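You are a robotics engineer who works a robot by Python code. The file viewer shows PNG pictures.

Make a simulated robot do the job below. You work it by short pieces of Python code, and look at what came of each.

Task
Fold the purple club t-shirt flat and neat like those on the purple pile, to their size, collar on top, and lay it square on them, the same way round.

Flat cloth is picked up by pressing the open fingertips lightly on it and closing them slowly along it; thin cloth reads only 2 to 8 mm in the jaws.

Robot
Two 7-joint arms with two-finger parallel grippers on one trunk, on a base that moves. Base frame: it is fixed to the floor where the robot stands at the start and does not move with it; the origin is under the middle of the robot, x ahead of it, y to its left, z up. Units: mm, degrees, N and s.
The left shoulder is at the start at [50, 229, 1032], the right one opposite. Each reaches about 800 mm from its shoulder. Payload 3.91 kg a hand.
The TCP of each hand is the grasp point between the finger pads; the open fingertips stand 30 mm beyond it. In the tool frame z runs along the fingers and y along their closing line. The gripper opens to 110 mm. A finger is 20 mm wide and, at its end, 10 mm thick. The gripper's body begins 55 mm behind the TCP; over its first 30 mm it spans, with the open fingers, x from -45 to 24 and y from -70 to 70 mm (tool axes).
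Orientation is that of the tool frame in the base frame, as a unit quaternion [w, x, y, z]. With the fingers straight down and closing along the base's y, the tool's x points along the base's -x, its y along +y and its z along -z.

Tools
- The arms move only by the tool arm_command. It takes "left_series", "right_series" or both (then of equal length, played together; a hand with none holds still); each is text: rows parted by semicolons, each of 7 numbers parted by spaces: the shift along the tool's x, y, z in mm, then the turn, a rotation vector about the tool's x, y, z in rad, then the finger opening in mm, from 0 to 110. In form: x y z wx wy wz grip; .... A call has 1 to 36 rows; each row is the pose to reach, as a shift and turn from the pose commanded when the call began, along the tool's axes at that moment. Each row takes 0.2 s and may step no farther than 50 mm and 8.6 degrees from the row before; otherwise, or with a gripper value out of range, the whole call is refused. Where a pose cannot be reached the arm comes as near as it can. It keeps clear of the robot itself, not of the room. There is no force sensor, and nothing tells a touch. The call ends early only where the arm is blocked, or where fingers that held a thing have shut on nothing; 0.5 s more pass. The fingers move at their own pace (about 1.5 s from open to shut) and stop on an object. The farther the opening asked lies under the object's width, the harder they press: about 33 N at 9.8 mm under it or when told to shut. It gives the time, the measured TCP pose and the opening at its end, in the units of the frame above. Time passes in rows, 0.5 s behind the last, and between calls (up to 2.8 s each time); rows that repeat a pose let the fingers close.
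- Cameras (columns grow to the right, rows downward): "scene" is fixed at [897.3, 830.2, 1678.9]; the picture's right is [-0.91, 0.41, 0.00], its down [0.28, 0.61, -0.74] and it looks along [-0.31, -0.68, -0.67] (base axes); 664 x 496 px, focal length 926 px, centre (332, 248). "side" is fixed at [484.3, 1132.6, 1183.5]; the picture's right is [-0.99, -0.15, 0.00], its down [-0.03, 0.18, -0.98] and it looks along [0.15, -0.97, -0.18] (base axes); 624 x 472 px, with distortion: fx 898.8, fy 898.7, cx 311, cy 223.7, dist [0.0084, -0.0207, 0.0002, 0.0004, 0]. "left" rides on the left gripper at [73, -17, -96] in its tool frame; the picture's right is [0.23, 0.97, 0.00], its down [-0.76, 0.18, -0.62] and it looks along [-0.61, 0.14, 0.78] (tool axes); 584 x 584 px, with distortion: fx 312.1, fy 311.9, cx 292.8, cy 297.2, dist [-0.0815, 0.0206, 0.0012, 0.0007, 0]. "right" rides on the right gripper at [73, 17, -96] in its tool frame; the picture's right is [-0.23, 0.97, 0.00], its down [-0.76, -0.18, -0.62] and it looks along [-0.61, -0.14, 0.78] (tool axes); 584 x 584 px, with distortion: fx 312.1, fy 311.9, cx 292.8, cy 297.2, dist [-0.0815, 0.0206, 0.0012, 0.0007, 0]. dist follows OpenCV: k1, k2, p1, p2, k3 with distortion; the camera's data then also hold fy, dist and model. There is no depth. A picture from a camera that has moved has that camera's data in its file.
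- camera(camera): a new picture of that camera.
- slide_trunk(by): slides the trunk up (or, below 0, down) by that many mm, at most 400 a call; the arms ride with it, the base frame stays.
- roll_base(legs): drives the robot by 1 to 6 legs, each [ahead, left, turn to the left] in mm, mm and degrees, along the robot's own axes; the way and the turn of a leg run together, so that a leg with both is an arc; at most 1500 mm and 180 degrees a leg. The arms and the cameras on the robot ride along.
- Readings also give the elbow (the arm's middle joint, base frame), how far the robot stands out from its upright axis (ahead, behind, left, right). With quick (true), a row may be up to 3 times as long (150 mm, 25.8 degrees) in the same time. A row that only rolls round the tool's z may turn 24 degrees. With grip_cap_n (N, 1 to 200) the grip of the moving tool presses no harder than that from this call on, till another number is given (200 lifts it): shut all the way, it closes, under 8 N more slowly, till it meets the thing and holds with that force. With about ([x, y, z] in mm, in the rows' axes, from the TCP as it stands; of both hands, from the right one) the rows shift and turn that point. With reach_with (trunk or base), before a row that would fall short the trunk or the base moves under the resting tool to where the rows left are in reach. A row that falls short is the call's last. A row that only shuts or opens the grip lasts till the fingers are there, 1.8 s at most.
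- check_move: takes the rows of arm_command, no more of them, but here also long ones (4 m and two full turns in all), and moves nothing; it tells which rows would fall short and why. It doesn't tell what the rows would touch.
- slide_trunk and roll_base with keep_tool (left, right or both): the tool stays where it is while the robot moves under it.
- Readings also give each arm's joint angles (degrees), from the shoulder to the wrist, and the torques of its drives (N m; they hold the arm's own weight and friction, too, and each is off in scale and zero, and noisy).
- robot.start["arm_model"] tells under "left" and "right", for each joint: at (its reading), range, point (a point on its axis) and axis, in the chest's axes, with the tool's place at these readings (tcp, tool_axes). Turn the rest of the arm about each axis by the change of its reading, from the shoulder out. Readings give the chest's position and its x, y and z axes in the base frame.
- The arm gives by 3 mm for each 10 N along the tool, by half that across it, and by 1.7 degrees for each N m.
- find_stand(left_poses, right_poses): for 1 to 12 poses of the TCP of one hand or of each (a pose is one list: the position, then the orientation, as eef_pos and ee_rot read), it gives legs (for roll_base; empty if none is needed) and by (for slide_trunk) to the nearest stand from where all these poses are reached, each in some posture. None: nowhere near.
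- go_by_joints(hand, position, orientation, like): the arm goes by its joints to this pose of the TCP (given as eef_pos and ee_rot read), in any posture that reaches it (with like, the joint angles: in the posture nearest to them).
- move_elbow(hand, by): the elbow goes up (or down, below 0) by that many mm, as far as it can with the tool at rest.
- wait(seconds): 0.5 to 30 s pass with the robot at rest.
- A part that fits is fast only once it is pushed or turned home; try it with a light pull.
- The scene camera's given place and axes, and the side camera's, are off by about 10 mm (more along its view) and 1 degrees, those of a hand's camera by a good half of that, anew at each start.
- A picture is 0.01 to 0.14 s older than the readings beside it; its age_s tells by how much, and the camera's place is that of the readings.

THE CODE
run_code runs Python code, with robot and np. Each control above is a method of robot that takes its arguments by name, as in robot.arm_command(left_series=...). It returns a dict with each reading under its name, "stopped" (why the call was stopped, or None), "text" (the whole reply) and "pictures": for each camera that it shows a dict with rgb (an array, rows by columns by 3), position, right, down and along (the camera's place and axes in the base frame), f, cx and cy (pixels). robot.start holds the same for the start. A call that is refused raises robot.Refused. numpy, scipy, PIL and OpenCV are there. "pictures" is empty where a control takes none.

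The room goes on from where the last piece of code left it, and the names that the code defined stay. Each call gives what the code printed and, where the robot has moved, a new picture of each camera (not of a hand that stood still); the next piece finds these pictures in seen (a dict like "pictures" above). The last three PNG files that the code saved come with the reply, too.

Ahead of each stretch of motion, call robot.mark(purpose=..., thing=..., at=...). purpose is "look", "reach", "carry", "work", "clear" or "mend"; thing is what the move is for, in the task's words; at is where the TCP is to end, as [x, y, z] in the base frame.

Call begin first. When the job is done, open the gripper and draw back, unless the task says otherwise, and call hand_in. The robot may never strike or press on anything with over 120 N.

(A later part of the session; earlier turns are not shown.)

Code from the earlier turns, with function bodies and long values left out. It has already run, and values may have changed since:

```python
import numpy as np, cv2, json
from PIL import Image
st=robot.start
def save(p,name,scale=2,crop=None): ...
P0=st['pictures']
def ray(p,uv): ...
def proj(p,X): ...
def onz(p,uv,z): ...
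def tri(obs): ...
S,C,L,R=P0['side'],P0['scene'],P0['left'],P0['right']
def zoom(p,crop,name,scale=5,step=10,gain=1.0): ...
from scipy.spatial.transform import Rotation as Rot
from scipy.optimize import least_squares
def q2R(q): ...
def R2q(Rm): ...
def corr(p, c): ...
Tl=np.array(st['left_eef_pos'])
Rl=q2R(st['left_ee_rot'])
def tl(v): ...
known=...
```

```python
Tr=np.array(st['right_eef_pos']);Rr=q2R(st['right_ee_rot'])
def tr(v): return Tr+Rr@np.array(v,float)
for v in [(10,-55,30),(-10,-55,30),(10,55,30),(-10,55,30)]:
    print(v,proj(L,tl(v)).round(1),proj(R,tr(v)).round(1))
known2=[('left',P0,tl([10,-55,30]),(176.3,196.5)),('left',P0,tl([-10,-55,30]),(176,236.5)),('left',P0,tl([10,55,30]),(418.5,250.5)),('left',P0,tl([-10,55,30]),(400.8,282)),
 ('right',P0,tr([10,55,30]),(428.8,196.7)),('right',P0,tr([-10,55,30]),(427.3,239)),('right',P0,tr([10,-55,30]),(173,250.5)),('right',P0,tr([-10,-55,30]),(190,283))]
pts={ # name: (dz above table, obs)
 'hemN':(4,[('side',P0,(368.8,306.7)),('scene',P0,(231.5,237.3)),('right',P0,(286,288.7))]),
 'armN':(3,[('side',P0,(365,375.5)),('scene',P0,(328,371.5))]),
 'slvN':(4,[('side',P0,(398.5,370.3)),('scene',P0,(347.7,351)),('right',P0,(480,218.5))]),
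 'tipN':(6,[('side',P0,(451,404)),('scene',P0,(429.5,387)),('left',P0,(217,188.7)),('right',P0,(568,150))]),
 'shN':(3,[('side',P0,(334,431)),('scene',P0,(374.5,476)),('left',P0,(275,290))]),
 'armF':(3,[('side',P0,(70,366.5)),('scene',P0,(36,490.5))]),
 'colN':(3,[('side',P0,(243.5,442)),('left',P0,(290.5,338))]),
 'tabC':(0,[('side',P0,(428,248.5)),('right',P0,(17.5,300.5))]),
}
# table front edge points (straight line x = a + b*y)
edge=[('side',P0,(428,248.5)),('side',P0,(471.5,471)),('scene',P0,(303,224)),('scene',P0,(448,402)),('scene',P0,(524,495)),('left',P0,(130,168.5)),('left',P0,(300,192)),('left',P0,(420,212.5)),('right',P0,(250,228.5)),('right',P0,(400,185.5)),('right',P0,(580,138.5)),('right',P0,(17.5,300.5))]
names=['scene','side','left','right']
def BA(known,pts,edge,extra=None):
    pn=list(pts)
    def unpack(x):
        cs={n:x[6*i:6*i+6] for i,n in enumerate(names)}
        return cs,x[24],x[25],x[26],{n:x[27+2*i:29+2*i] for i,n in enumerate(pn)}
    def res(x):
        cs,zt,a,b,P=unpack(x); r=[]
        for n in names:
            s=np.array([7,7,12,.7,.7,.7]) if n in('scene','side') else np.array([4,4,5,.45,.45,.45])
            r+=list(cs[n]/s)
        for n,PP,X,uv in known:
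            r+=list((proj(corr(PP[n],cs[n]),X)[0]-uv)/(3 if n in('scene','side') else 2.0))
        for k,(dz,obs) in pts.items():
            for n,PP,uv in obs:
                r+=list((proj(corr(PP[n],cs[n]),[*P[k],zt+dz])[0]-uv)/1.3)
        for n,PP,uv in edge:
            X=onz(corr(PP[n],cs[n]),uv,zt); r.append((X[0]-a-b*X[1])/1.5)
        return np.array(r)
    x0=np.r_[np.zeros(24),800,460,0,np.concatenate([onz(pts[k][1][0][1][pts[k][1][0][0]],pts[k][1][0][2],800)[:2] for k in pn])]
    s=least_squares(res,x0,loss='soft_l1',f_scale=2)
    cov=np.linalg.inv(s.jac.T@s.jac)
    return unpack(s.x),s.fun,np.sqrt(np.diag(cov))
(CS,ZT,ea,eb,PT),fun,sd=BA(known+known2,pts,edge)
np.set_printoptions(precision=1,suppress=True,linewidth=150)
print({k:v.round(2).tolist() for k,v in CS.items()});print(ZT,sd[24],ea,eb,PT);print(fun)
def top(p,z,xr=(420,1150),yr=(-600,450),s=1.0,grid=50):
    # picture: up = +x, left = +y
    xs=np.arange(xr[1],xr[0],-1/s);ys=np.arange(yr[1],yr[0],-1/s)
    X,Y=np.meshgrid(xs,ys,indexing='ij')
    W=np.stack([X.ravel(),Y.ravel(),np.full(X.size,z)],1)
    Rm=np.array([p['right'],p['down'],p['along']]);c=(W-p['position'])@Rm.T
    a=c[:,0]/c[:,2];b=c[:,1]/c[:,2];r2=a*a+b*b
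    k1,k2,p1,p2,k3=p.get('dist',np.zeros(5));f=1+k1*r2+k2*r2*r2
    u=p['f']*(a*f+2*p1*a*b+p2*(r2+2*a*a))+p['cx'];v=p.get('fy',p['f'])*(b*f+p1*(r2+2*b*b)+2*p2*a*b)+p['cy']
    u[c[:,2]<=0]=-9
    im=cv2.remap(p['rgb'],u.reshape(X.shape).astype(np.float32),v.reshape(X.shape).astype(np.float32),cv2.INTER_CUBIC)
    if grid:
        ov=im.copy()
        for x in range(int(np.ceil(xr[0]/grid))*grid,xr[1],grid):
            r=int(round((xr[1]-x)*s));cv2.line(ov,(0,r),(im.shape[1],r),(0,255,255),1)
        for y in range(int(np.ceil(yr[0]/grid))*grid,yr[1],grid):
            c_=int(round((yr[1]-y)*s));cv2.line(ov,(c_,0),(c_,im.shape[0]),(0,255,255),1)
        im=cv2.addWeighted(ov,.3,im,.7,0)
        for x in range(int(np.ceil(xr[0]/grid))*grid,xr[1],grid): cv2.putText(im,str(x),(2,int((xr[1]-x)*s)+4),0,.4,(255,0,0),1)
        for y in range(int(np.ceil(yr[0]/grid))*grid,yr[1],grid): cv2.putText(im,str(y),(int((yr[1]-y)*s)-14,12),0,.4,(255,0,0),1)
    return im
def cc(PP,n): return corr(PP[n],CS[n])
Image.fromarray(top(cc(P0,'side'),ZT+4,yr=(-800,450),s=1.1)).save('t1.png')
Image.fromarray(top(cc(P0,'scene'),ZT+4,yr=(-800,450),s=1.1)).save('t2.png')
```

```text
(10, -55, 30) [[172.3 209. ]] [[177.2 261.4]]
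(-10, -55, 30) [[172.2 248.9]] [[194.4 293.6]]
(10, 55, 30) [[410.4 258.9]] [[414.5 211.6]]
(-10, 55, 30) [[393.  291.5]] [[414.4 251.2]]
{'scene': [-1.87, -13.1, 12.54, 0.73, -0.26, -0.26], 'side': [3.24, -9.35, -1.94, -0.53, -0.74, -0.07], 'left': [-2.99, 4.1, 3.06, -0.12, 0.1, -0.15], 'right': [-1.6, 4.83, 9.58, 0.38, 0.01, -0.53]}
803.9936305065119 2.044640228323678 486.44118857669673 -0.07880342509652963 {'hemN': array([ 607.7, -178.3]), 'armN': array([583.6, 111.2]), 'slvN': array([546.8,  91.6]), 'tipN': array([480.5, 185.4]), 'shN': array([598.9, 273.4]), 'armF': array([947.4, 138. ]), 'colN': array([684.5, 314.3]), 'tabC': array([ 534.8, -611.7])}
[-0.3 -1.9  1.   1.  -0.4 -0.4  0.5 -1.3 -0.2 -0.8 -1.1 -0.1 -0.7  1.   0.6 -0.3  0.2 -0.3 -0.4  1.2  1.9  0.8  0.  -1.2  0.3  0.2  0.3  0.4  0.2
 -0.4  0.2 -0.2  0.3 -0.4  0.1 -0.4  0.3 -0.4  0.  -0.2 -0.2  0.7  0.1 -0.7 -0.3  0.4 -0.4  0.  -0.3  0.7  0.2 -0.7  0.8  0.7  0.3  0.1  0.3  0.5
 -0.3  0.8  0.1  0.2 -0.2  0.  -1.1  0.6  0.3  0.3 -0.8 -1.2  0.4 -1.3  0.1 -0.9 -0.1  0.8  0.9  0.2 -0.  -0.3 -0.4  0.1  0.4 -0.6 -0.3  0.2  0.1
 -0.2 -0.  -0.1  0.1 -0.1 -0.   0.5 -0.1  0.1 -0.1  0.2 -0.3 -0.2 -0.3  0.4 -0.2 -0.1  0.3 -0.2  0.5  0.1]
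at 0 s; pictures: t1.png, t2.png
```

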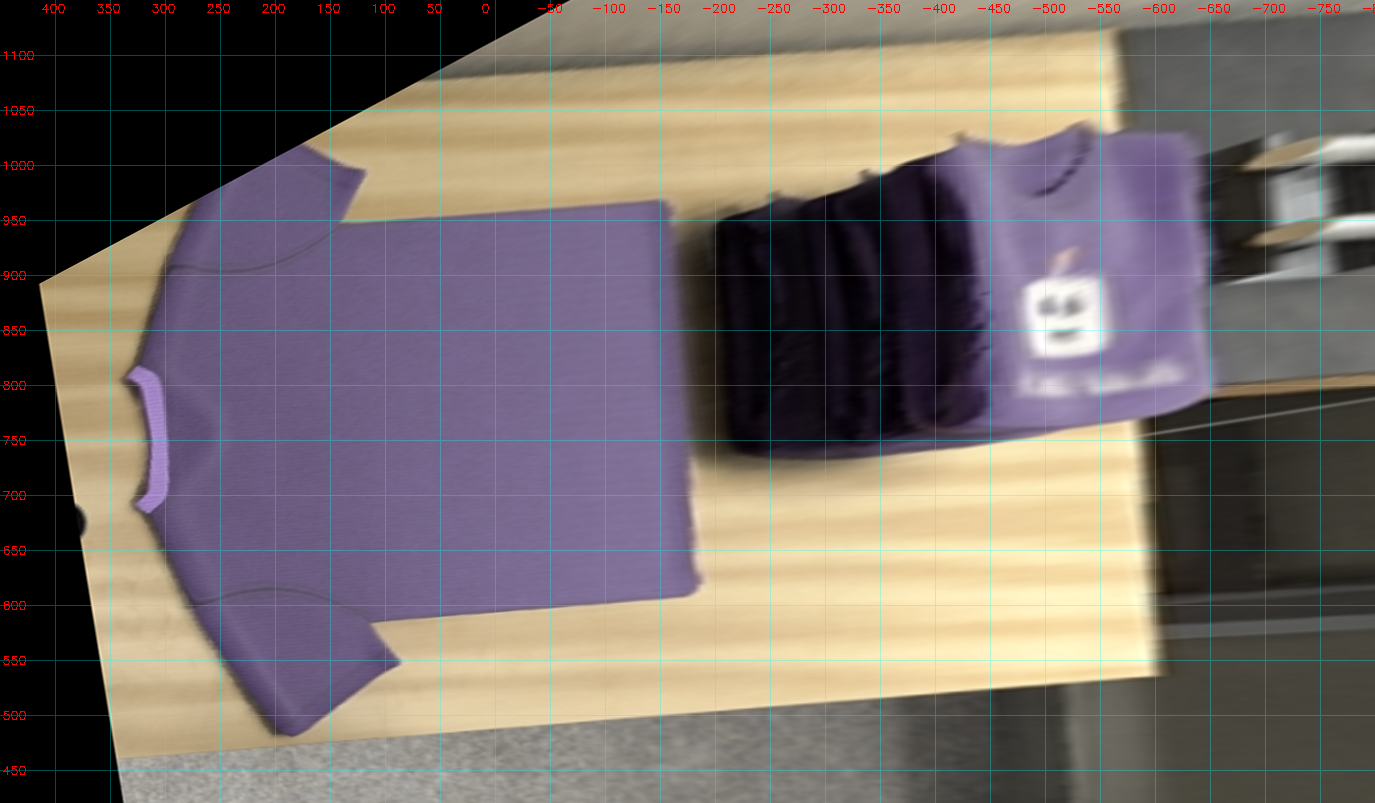

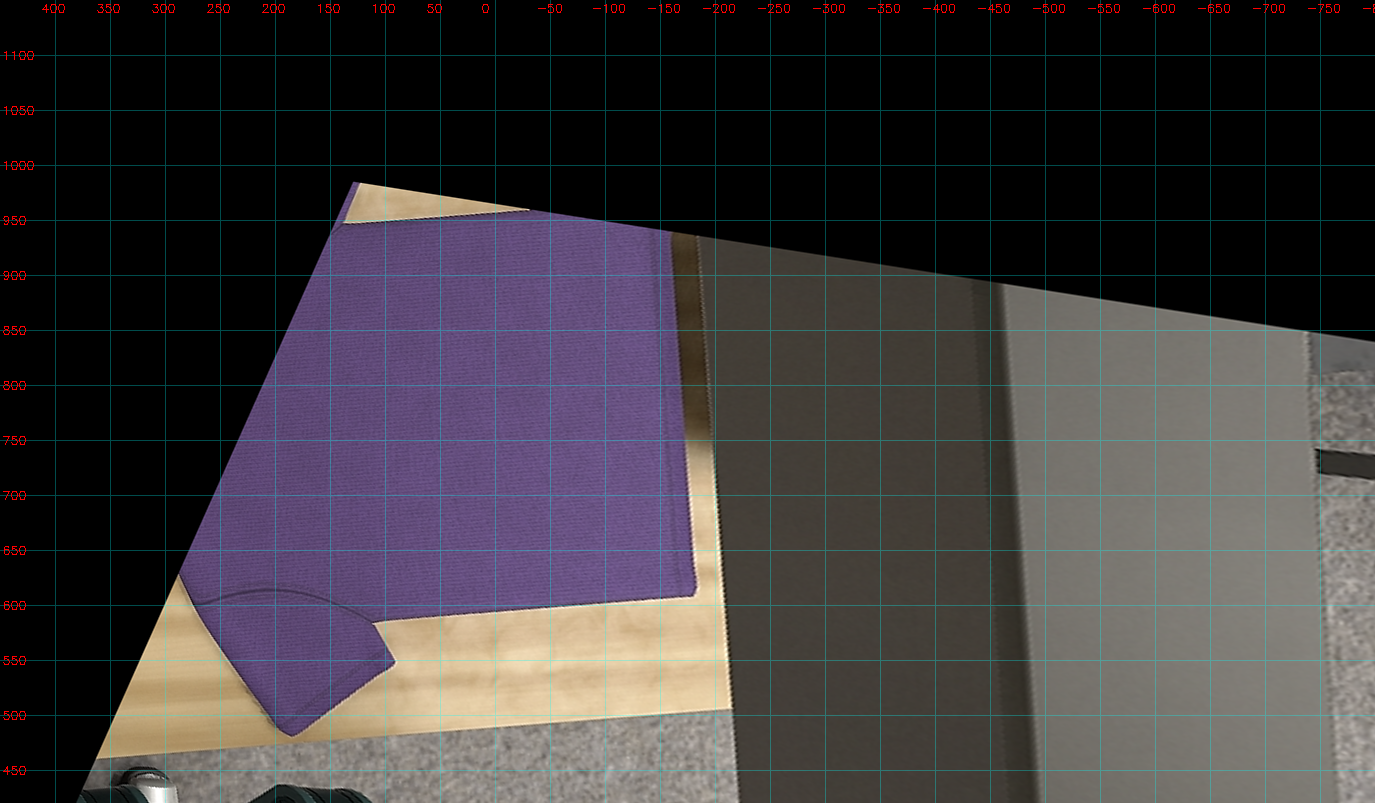

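```python
Cc=cc(P0,'scene');Sc=cc(P0,'side')
def ony(p,uv,y):
    o,v=ray(p,uv); return o+v*(y-o[1])/v[1]
for d in (200,220,240,260,280):
    w=100
    print(d,ony(Cc,(489,368),-d/2+w/2),ony(Cc,(589,488),d/2+w/2))
print('knee front',ony(Cc,(442,340),-170))
for y in (0,50,100): print('waist',y,ony(Cc,(612,190),y),ony(Cc,(640,225),y))
# beam lower edge
for z in (1300,1400,1500,1550): print(z,onz(Cc,(0,300),z),onz(Cc,(664,85),z),'|',onz(Cc,(0,180),z+50),onz(Cc,(0,88),z+50))
zoom(S,(145,225,325,310),'z1.png',8,gain=1.8)
for uv in [(160,293.5),(285,296)]: print(onz(Sc,uv,ZT))
print(onz(Sc,(0,341),ZT),onz(Sc,(133,243),ZT))
```

```text
200 [209.2 -50.  474.6] [113.5 150.  329.7]
220 [201.3 -60.  460.6] [125.2 160.  350.1]
240 [193.4 -70.  446.7] [137.  170.  370.4]
260 [185.5 -80.  432.7] [148.7 180.  390.8]
280 [177.6 -90.  418.7] [160.4 190.  411.2]
knee front [ 231.4 -170.   437.7]
waist 0 [ 80.8   0.  856. ] [  5.6   0.  764.2]
waist 50 [130.7  50.  906.7] [ 60.1  50.  820.5]
waist 100 [180.5 100.  957.4] [114.6 100.  876.8]
1300 [ 910.7  378.4 1300. ] [ 397.4  344.1 1300. ] | [ 891.9  331.7 1350. ] [ 875.2  226.  1350. ]
1400 [ 905.7  492.7 1400. ] [ 527.4  467.4 1400. ] | [ 891.8  477.4 1450. ] [ 880.2  403.7 1450. ]
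1500 [ 900.6  606.9 1500. ] [ 657.3  590.7 1500. ] | [ 891.7  623.1 1550. ] [ 885.1  581.4 1550. ]
1550 [ 898.1  664.1 1550. ] [ 722.2  652.3 1550. ] | [ 891.6  696.  1600. ] [ 887.6  670.3 1600. ]
[ 950.7 -214.7  804. ]
[ 748.2 -232.   804. ]
[1086.8   50.4  804. ] [1130.  -575.2  804. ]
at 0 s; pictures: z1.png
```

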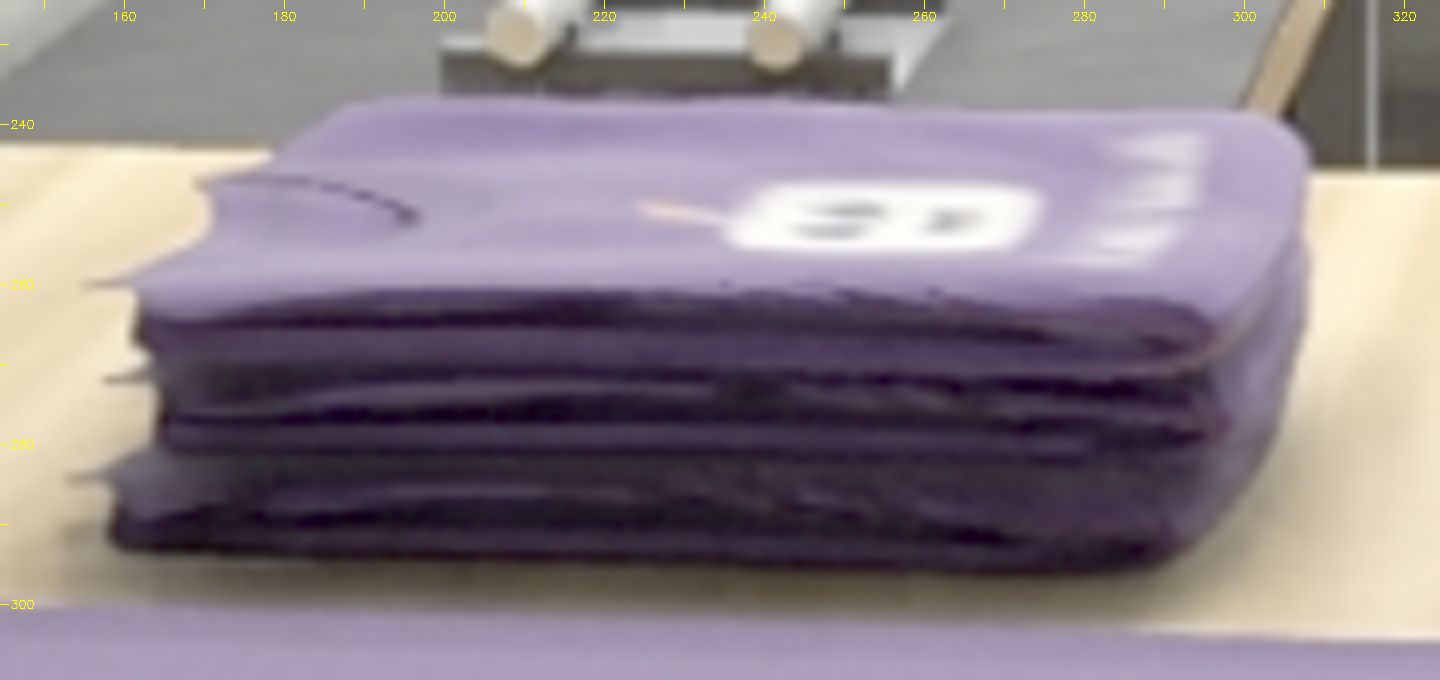

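```python
TH=np.radians(4.5)
RT=Rot.from_euler('z',TH).as_matrix()
def W(u,v,z): return RT@np.array([u,v,z],float)
def UV(X): return RT.T@np.array(X,float)
R0=np.diag([-1.,1.,-1.])
def ori(yaw=0,fwd=0,left=0):
    # yaw about vertical first, then fingers swung toward +u by fwd and toward +v by left (deg)
    return RT@Rot.from_rotvec(np.radians([left,-fwd,0])).as_matrix()@Rot.from_euler('z',yaw,degrees=True).as_matrix()@R0
AM=st['arm_model']
def fk(h,q):
    m=AM[h];Rm=np.eye(3);t=np.zeros(3);pts=[];axs=[]
    for i in range(7):
        a=np.array(m['axis'][i]);a=a/np.linalg.norm(a);p=np.array(m['point'][i])
        pts.append(Rm@p+t);axs.append(Rm@a)
        Ri=Rot.from_rotvec(a*np.radians(q[i]-m['at'][i])).as_matrix()
        t=Rm@(p-Ri@p)+t;Rm=Rm@Ri
    return Rm@np.array(m['tcp'])+t,Rm@np.array(m['tool_axes']).T,np.array(pts),np.array(axs)
def ik(h,X,Rm,chest,q0=None,head=TH):
    Rc=Rot.from_euler('z',head).as_matrix()
    Xc=Rc.T@(X-chest);Rt=Rc.T@Rm
    rg=np.array(AM[h]['range']);q0=np.array(AM[h]['at'] if q0 is None else q0,float)
    def f(q):
        x,r,_,_=fk(h,q)
        return np.r_[x-Xc,200*Rot.from_matrix(r@Rt.T).as_rotvec(),0.01*(q-q0)]
    s=least_squares(f,np.clip(q0,rg[:,0]+3,rg[:,1]-3),bounds=(rg[:,0]+2,rg[:,1]-2))
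    return s.x,np.linalg.norm(s.fun[:6])
def pose(u,v,z,**k): return [*map(float,W(u,v,z)),*R2q(ori(**k))]
for uu in (900,950,1000,1050):
    r=robot.find_stand(left_poses=[pose(uu,110,836,yaw=-90)],right_poses=[pose(940,-200,836,yaw=90)])
    print(uu,r['text'])
for h,v in(('left',110),('right',-200)):
  for yaw in (-90,0,90):
    for u in (525,610,770,850,940):
        q,e=ik(h,W(u,v,836),ori(yaw),W(310,-45,1032))
        print(h,yaw,u,q.round(0),round(e,1))
```

```text
900 legs: None
by: None
950 legs: None
by: None
1000 legs: None
by: None
1050 legs: None
by: None
left -90 525 [  65.   40.  -68.  142.  -90.  110. -170.] 40.5
left -90 610 [ 119.   40. -122.  141.  -90.   68. -170.] 26.9
left -90 770 [ 130.   21. -145.  120.  -94.   42. -170.] 80.6
left -90 850 [ 125.   19. -145.  108.  -98.   40. -170.] 106.1
left -90 940 [ 119.   16. -145.   94. -103.   36. -170.] 135.3
left 0 525 [  99.   44. -101.  142.  -82.   84.  -83.] 40.4
left 0 610 [ 118.   45. -120.  137.  -84.   69.  -94.] 0.0
left 0 770 [ 112.   34. -121.  102.  -74.   70. -121.] 0.0
left 0 850 [ 107.   26. -119.   79.  -70.   73. -134.] 0.0
left 0 940 [  99.   11. -117.   41.  -65.   80. -154.] 0.0
left 90 525 [ 100.   44. -102.  142.  -82.   84.    7.] 40.4
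left 90 610 [ 121.   43. -124.  137.  -82.   66.   -4.] 0.0
left 90 770 [ 120.   30. -132.  102.  -67.   62.  -34.] 0.0
left 90 850 [ 113.   22. -130.   79.  -61.   67.  -47.] 0.0
left 90 940 [ 101.   10. -124.   41.  -58.   78.  -65.] 0.0
right -90 525 [ 144.   17. -145.  142.  -57.   38.  -12.] 40.3
right -90 610 [ 119.   44. -122.  137.  -83.   68.   -4.] 0.0
right -90 770 [ 119.   30. -130.  102.  -68.   63.  -33.] 0.0
right -90 850 [ 113.   23. -128.   79.  -62.   67.  -47.] 0.0
right -90 940 [ 100.   10. -122.   41.  -60.   78.  -65.] 0.0
right 0 525 [ 144.   17. -145.  142.  -57.   38. -102.] 40.4
right 0 610 [ 116.   45. -118.  137.  -84.   71.  -94.] 0.0
right 0 770 [ 111.   35. -119.  102.  -76.   71. -120.] 0.0
right 0 850 [ 106.   27. -118.   79.  -71.   74. -134.] 0.0
right 0 940 [  98.   11. -116.   41.  -66.   81. -153.] 0.0
right 90 525 [  65.   40.  -68.  142.  -90.  111. -170.] 40.5
right 90 610 [ 118.   40. -121.  141.  -90.   68. -170.] 26.9
right 90 770 [ 130.   21. -145.  120.  -94.   42. -170.] 80.6
right 90 850 [ 125.   19. -145.  108.  -98.   40. -170.] 106.1
right 90 940 [ 119.   16. -145.   94. -103.   36. -170.] 135.3
at 0 s; pictures: scene, side
```

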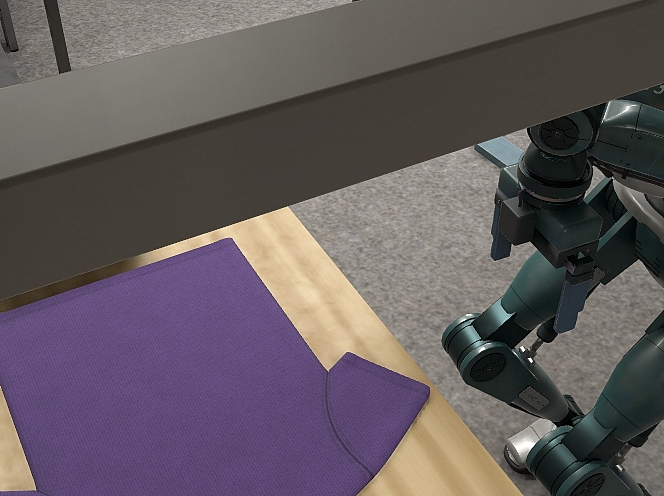

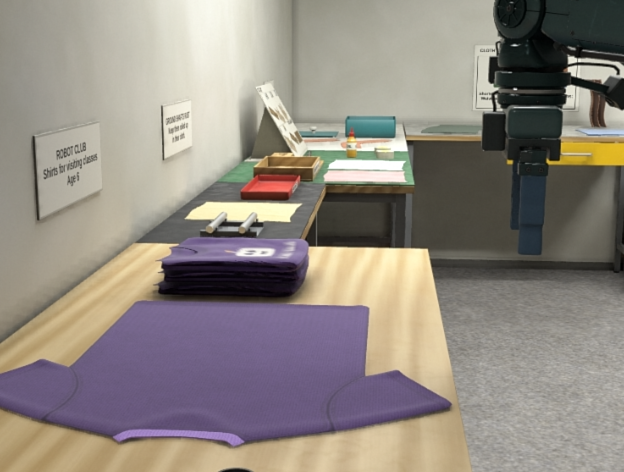

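```python
for uu in (700,800,850,900,940,980,1020):
    r=robot.find_stand(left_poses=[pose(uu,110,836,yaw=90)],right_poses=[pose(min(uu,940),-200,836,yaw=-90)])
    print(uu,r['text'].replace('\n',' '))
for uu in (940,1020):
  for f in (20,40):
    r=robot.find_stand(left_poses=[pose(uu,110,836,fwd=f)],right_poses=[pose(min(uu,940),-200,836,fwd=f)])
    print(uu,f,r['text'].replace('\n',' '))
```

```text
700 legs: [[225.0, 0.0, 0.0]] by: 0.0
800 legs: [[300.0, 0.0, 0.0]] by: 0.0
850 legs: [[300.0, 0.0, 0.0]] by: 0.0
900 legs: [[300.0, 0.0, 0.0]] by: 0.0
940 legs: None by: None
980 legs: None by: None
1020 legs: None by: None
940 20 legs: [[300.0, 0.0, 0.0]] by: 0.0
940 40 legs: [[300.0, 75.0, 0.0]] by: 0.0
1020 20 legs: None by: None
1020 40 legs: [[300.0, 0.0, 0.0]] by: 0.0
at 0 s; pictures: scene, side
```

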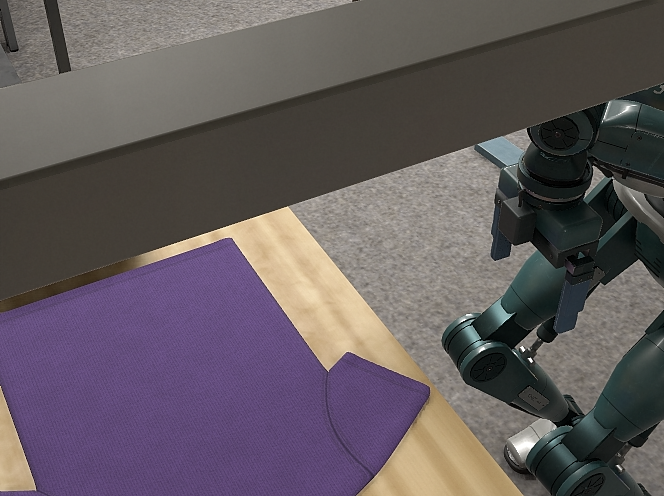

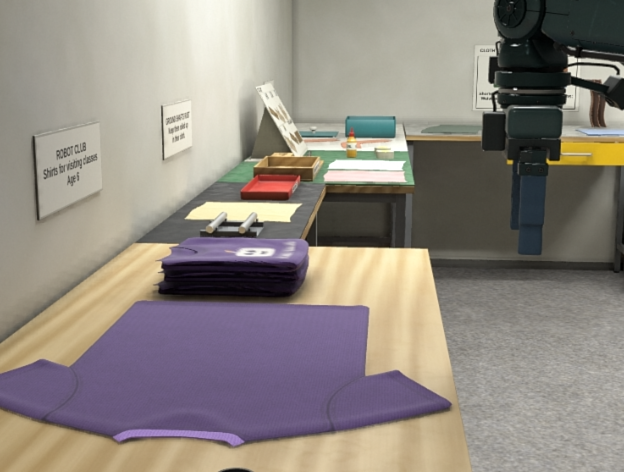

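```python
SH='purple club t-shirt'
robot.mark(purpose='reach',thing=SH,at=[float(v) for v in W(650,212,1040)])
r=robot.roll_base(legs=[[237,-35,4.4]])
print(r['text'])
last=r
```

```text
time: 2.0
left_eef_pos: [634.7, 264.1, 1040.3]
left_ee_rot: [0.003, -0.041, 0.999, -0.002]
left_width: 110.0
left_joint angles: [137.7, 51.3, -115.3, 101.9, -59.6, 97.3, -133.7]
left_joint torques: [9.94, -3.11, 5.52, -2.96, -0.28, -0.14, 0.03]
left_elbow: [401.0, 449.0, 1180.2]
right_eef_pos: [651.0, -111.7, 1085.9]
right_ee_rot: [0.004, -0.039, 0.999, 0.002]
right_width: 110.0
right_joint angles: [135.0, 31.2, -103.6, 95.3, -51.6, 97.2, -118.1]
right_joint torques: [15.54, -1.04, 4.83, -4.01, -0.09, -0.08, -0.1]
right_elbow: [516.8, -377.0, 1223.2]
trunk travel left (down, up): [-252.0, 251.0]
robot x, y, heading: [238.4, -26.6, 4.5]
stands out: [460.0, 300.0, 530.0, 440.0]
chest position: [241.0, -24.8, 1032.3]
chest axes: [[0.997, 0.0777, -0.0003], [-0.0777, 0.997, -0.0001], [0.0003, 0.0001, 1.0]]
at 2 s; pictures: scene, right, left, side
```

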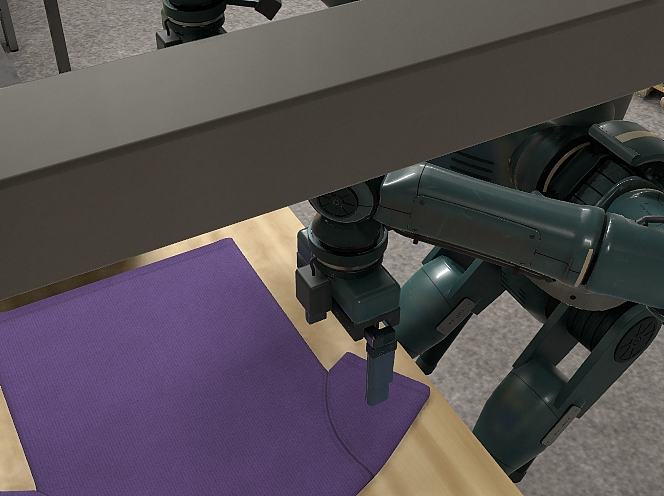

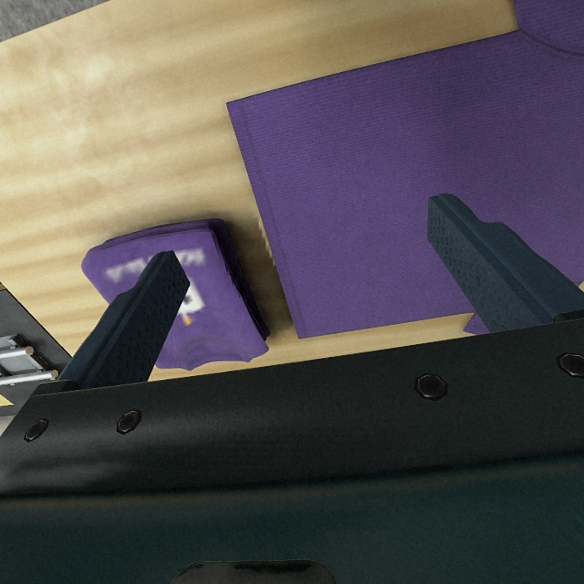

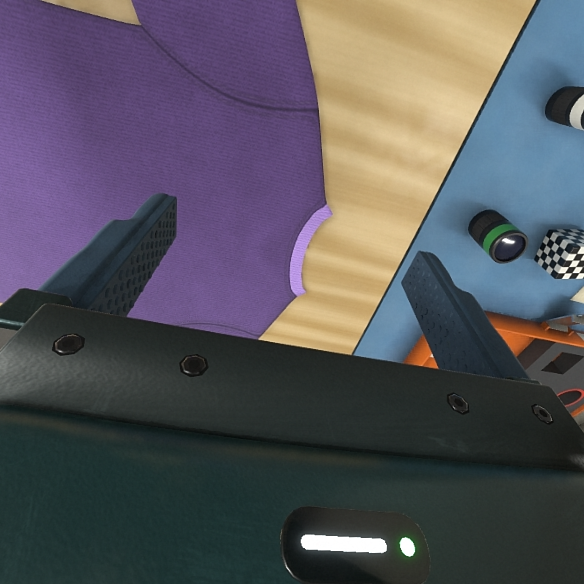

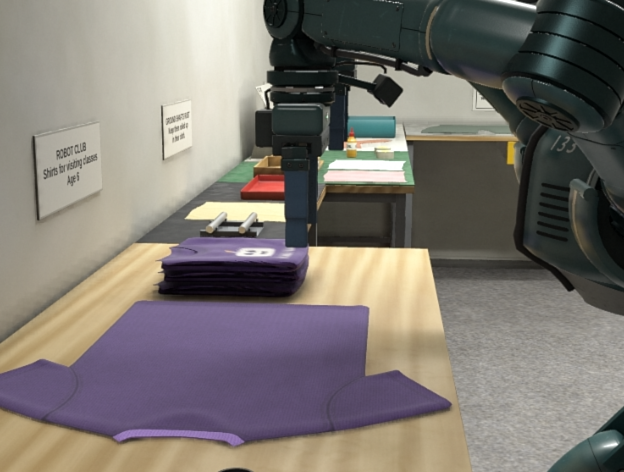

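```python
P1=dict(seen)
zoom(P1['right'],(70,195,320,385),'z1.png',6,gain=1.6)
zoom(P1['left'],(120,0,370,345),'z2.png',4,gain=1.3)
zoom(P1['right'],(215,0,584,345),'z3.png',4,gain=1.3)
```

```text
at 2 s; pictures: z1.png, z2.png, z3.png
```

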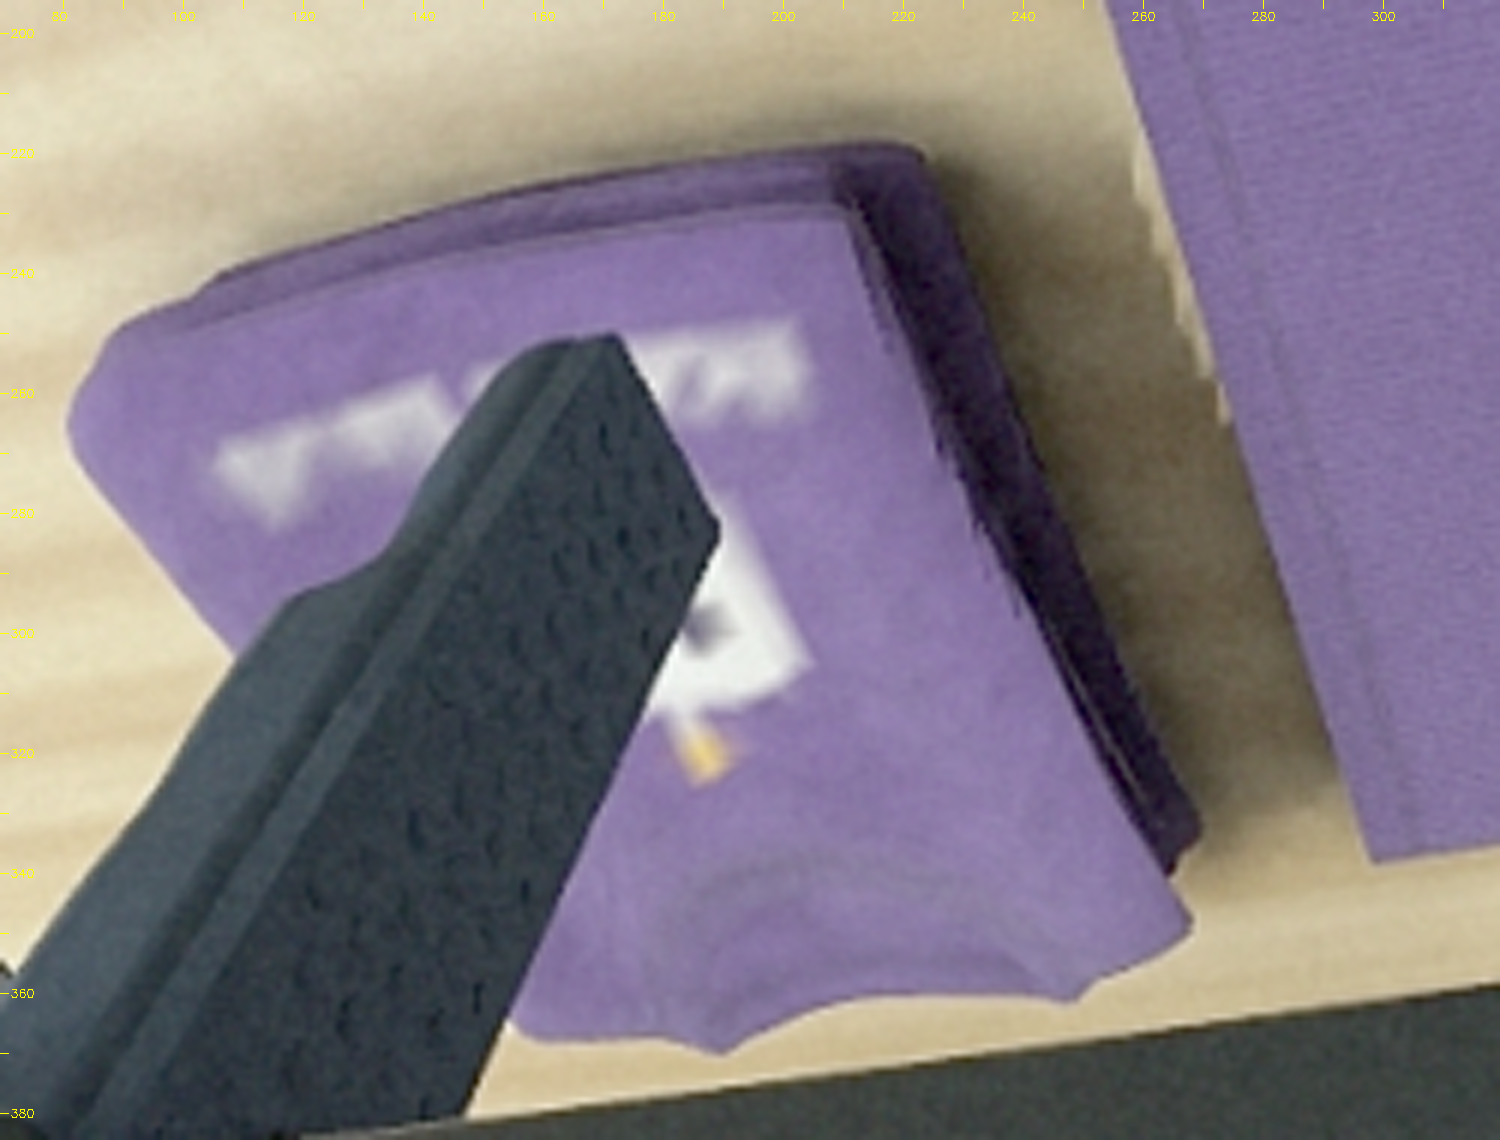

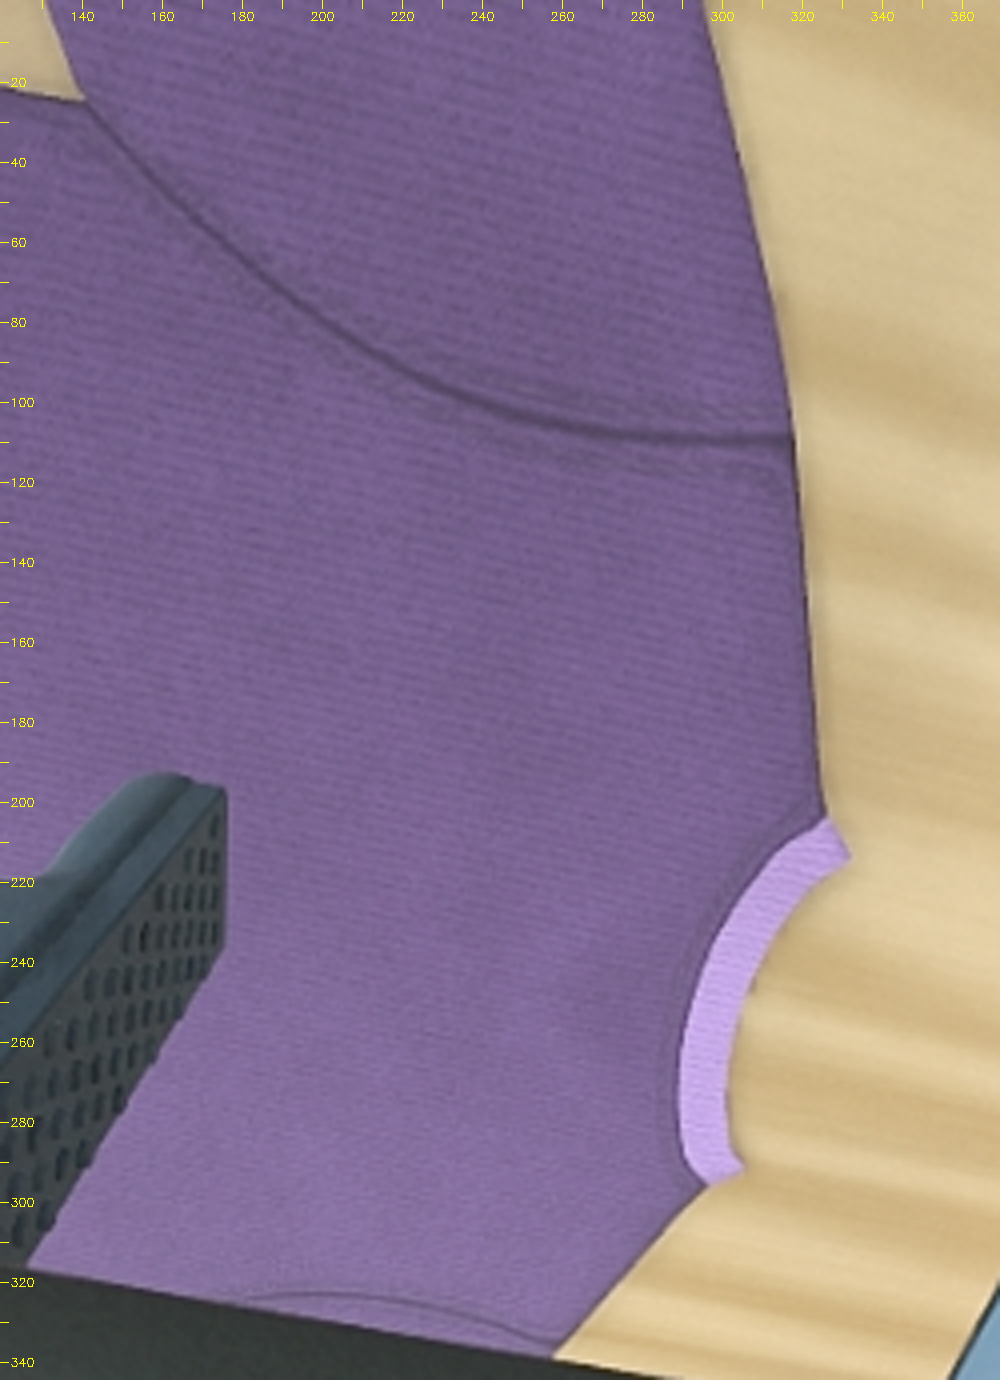

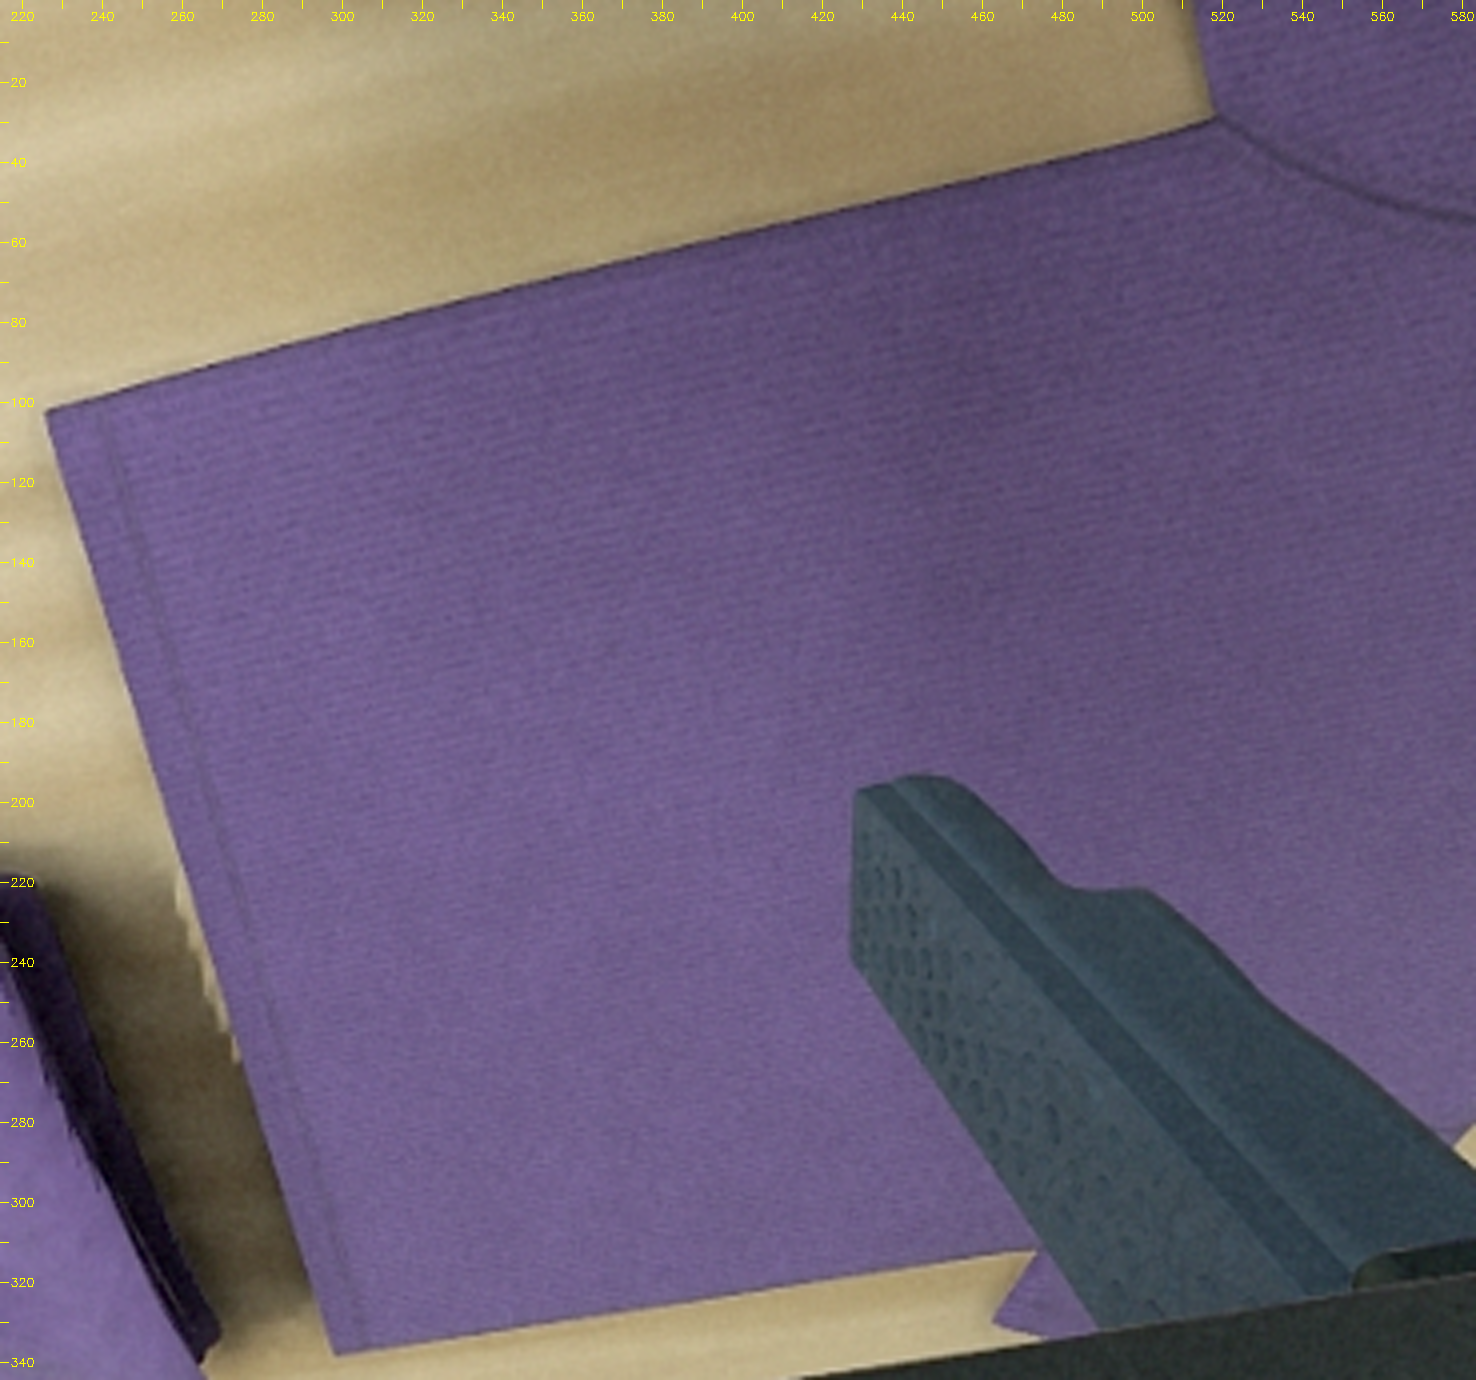

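```python
zoom(P1['side'],(260,190,340,270),'z1.png',8,gain=1.6)
zoom(P1['scene'],(290,290,420,420),'z2.png',6,gain=1.6)
zoom(P0['side'],(0,290,260,460),'z3.png',5,gain=1.3)
```

```text
at 2 s; pictures: z1.png, z2.png, z3.png
```

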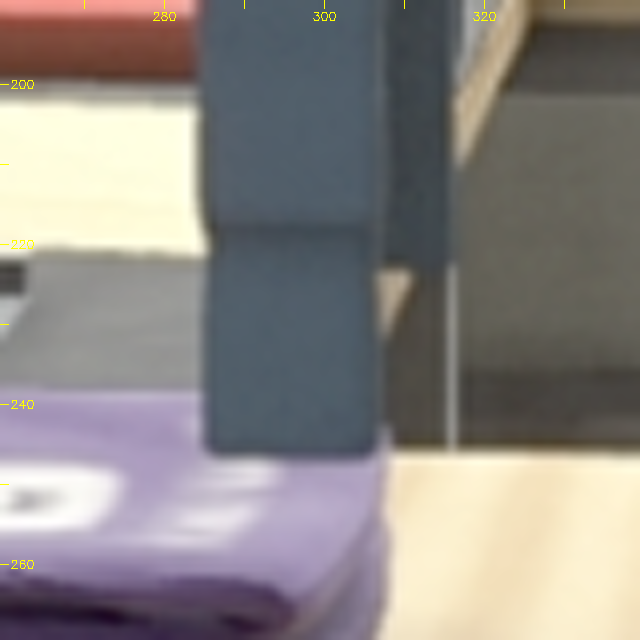

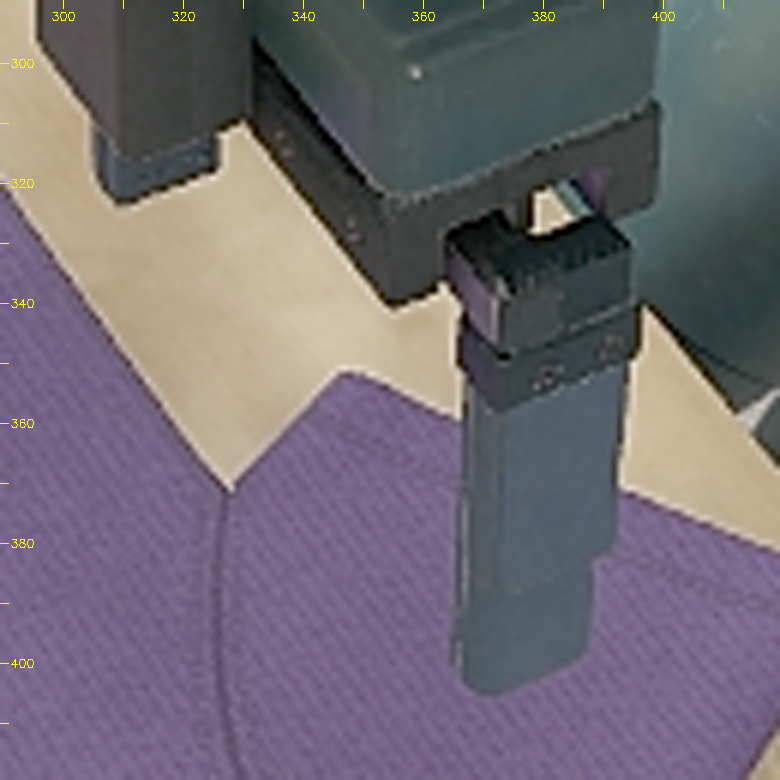

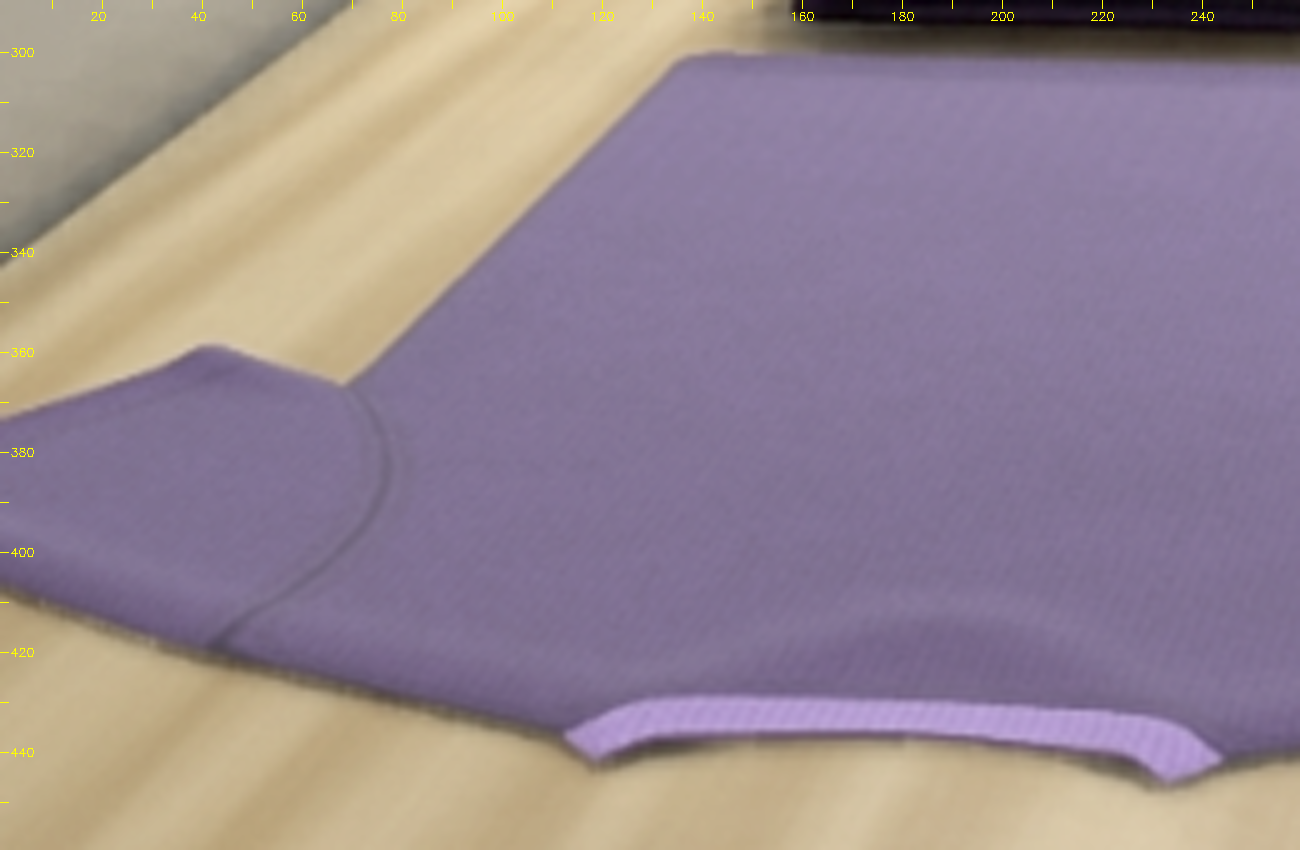

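```python
T1=np.array(last['left_eef_pos']);R1=q2R(last['left_ee_rot'])
def t1(v): return T1+R1@np.array(v,float)
known3=[('side',P1,t1([-10,64,30]),(285,246.3)),('side',P1,t1([10,64,30]),(306.7,246.7)),('scene',P1,t1([-10,64,30]),(370.5,406)),('scene',P1,t1([10,64,30]),(387.5,399)),('scene',P1,t1([-10,-55,30]),(309,324.3)),('scene',P1,t1([10,-55,30]),(326,318))]
pts['hemN'][1].append(('right',P1,(225.7,102.3)))
pts['armN'][1].extend([('right',P1,(518,29)),('left',P1,(141,24.7))])
pts['armF'][1].append(('right',P1,(473.5,312)))
pts['armF'][1][0]=('side',P0,(68.5,366.7))
pts['shN'][1].append(('left',P1,(318,109)))
pts['colN']=(2,[('side',P0,(244.3,441.5)),('left',P0,(290.5,338)),('left',P1,(326.5,203.7))])
pts['colNt']=(2,[('side',P0,(233.3,446)),('left',P1,(332.3,213.7))])
pts['colF']=(2,[('side',P0,(112.5,436.7)),('left',P1,(296.5,296))])
pts['colFt']=(2,[('side',P0,(119,441.7)),('left',P1,(305.7,291.5))])
pts['shF']=(2,[('side',P0,(42,419.7)),('left',P1,(260,335.5))])
pts['hemF']=(3,[('side',P0,(136,301.3)),('right',P1,(298.3,338.3))])
pts['slvF']=(4,[('side',P0,(41.5,358.5)),('right',P1,(462.5,330))])
(CS,ZT,ea,eb,PT),fun,sd=BA(known+known2+known3,pts,edge)
print({k:v.round(2).tolist() for k,v in CS.items()});print(ZT,sd[24],ea,eb);print(fun)
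for k,v in PT.items(): print(k,UV([*v,0])[:2])
Sc=cc(P0,'side');R1c=cc(P1,'right')
for n,a,b in [('neckL',(156,260),(248,361.5)),('neckR',(169,247.5),(189.5,370)),('antenna',(225.5,250.5),(187.5,323)),('cornerL',(161,264),(268.3,349))]:
    X,e=tri([(Sc,a),(R1c,b)]);print(n,UV(X),e)
def topuv(p,z,ur=(460,1100),vr=(-560,340),s=1.5,grid=50):
    q=dict(p)
    for k in('position','right','down','along'): q[k]=RT.T@np.array(p[k])
    return top(q,z,ur,vr,s,grid)
Image.fromarray(topuv(R1c,ZT+3)).save('t1.png')
Image.fromarray(topuv(R1c,ZT+58,ur=(660,1000),vr=(-540,-220),s=3,grid=20)).save('t2.png')
```

```text
{'scene': [-4.35, -14.05, 5.98, 0.65, -0.23, -0.42], 'side': [1.81, -8.18, -6.24, -0.54, -0.78, -0.32], 'left': [-3.19, 4.34, 3.26, 0.0, 0.19, -0.24], 'right': [-1.5, 4.92, 8.66, 0.34, -0.06, -0.6]}
802.0083576413014 1.2275045191440361 487.0746047894985 -0.08030141904303592
[-0.6 -2.   0.5  0.9 -0.3 -0.6  0.3 -1.2 -0.5 -0.8 -1.1 -0.5 -0.8  1.1  0.7  0.   0.4 -0.5 -0.4  1.2  1.7  0.8 -0.1 -1.3  0.7 -0.   0.6  0.1  0.6
 -0.5  0.3 -0.3  0.3 -0.4  0.3 -0.3  0.5 -0.4  0.  -0.3 -0.2  0.6  0.1 -0.5 -0.3  0.6 -0.7  0.2 -0.6  0.7  0.7 -0.8  1.2  0.5  0.2  0.   0.1  0.1
 -0.6 -0.1 -0.1 -0.4  0.1 -0.1  0.2 -0.2 -0.2  0.1  0.2  0.7 -0.3  1.2 -0.1 -0.6 -0.2 -0.2 -0.7 -0.4  0.5 -1.  -0.3  0.5 -1.2  0.7  0.5  0.6 -1.3
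 -1.1  0.6 -1.   0.3 -0.6  0.2  0.8  0.2  0.3 -0.2 -0.6 -0.6  0.   0.1 -0.3  0.5 -0.3 -0.  -0.8  0.3  0.2  0.1  0.3 -0.3  0.5  0.  -0.4 -0.2 -0.2
  0.1  0.5 -0.1  0.1 -0.3  0.1 -0.  -0.4 -0.   0.1 -0.  -0.   0.1 -0.1  0.1  0.2 -0.1 -0.   0.  -0.1  0.2 -0.   0.1  0.3  0.4  1.2 -0.2  0.8 -0.1
  0.2 -0.  -0.2 -0.4  0.4 -0.3 -0.1  0.2 -0.2  0.5 -0.1]
hemN [ 594.4 -226.9]
armN [592.3  63.2]
slvN [553.4  48.4]
tipN [493.9 147.3]
shN [619.9 225.7]
armF [959.3  64.4]
colN [708.1 260.3]
tabC [ 486.6 -657.6]
colNt [717.5 270.4]
colF [843.1 260.1]
colFt [833.  270.5]
shF [930.6 225. ]
hemF [ 955.3 -226.3]
slvF [998.5  50.4]
neckL [ 943.1 -307.2  851.6] [0.8, 0.8]
neckR [ 947.2 -412.8  848.8] [1.0, 1.0]
antenna [ 838.2 -363.3  857.3] [0.8, 0.8]
cornerL [ 922.9 -267.2  853.3] [3.2, 3.2]
at 2 s; pictures: t1.png, t2.png
```

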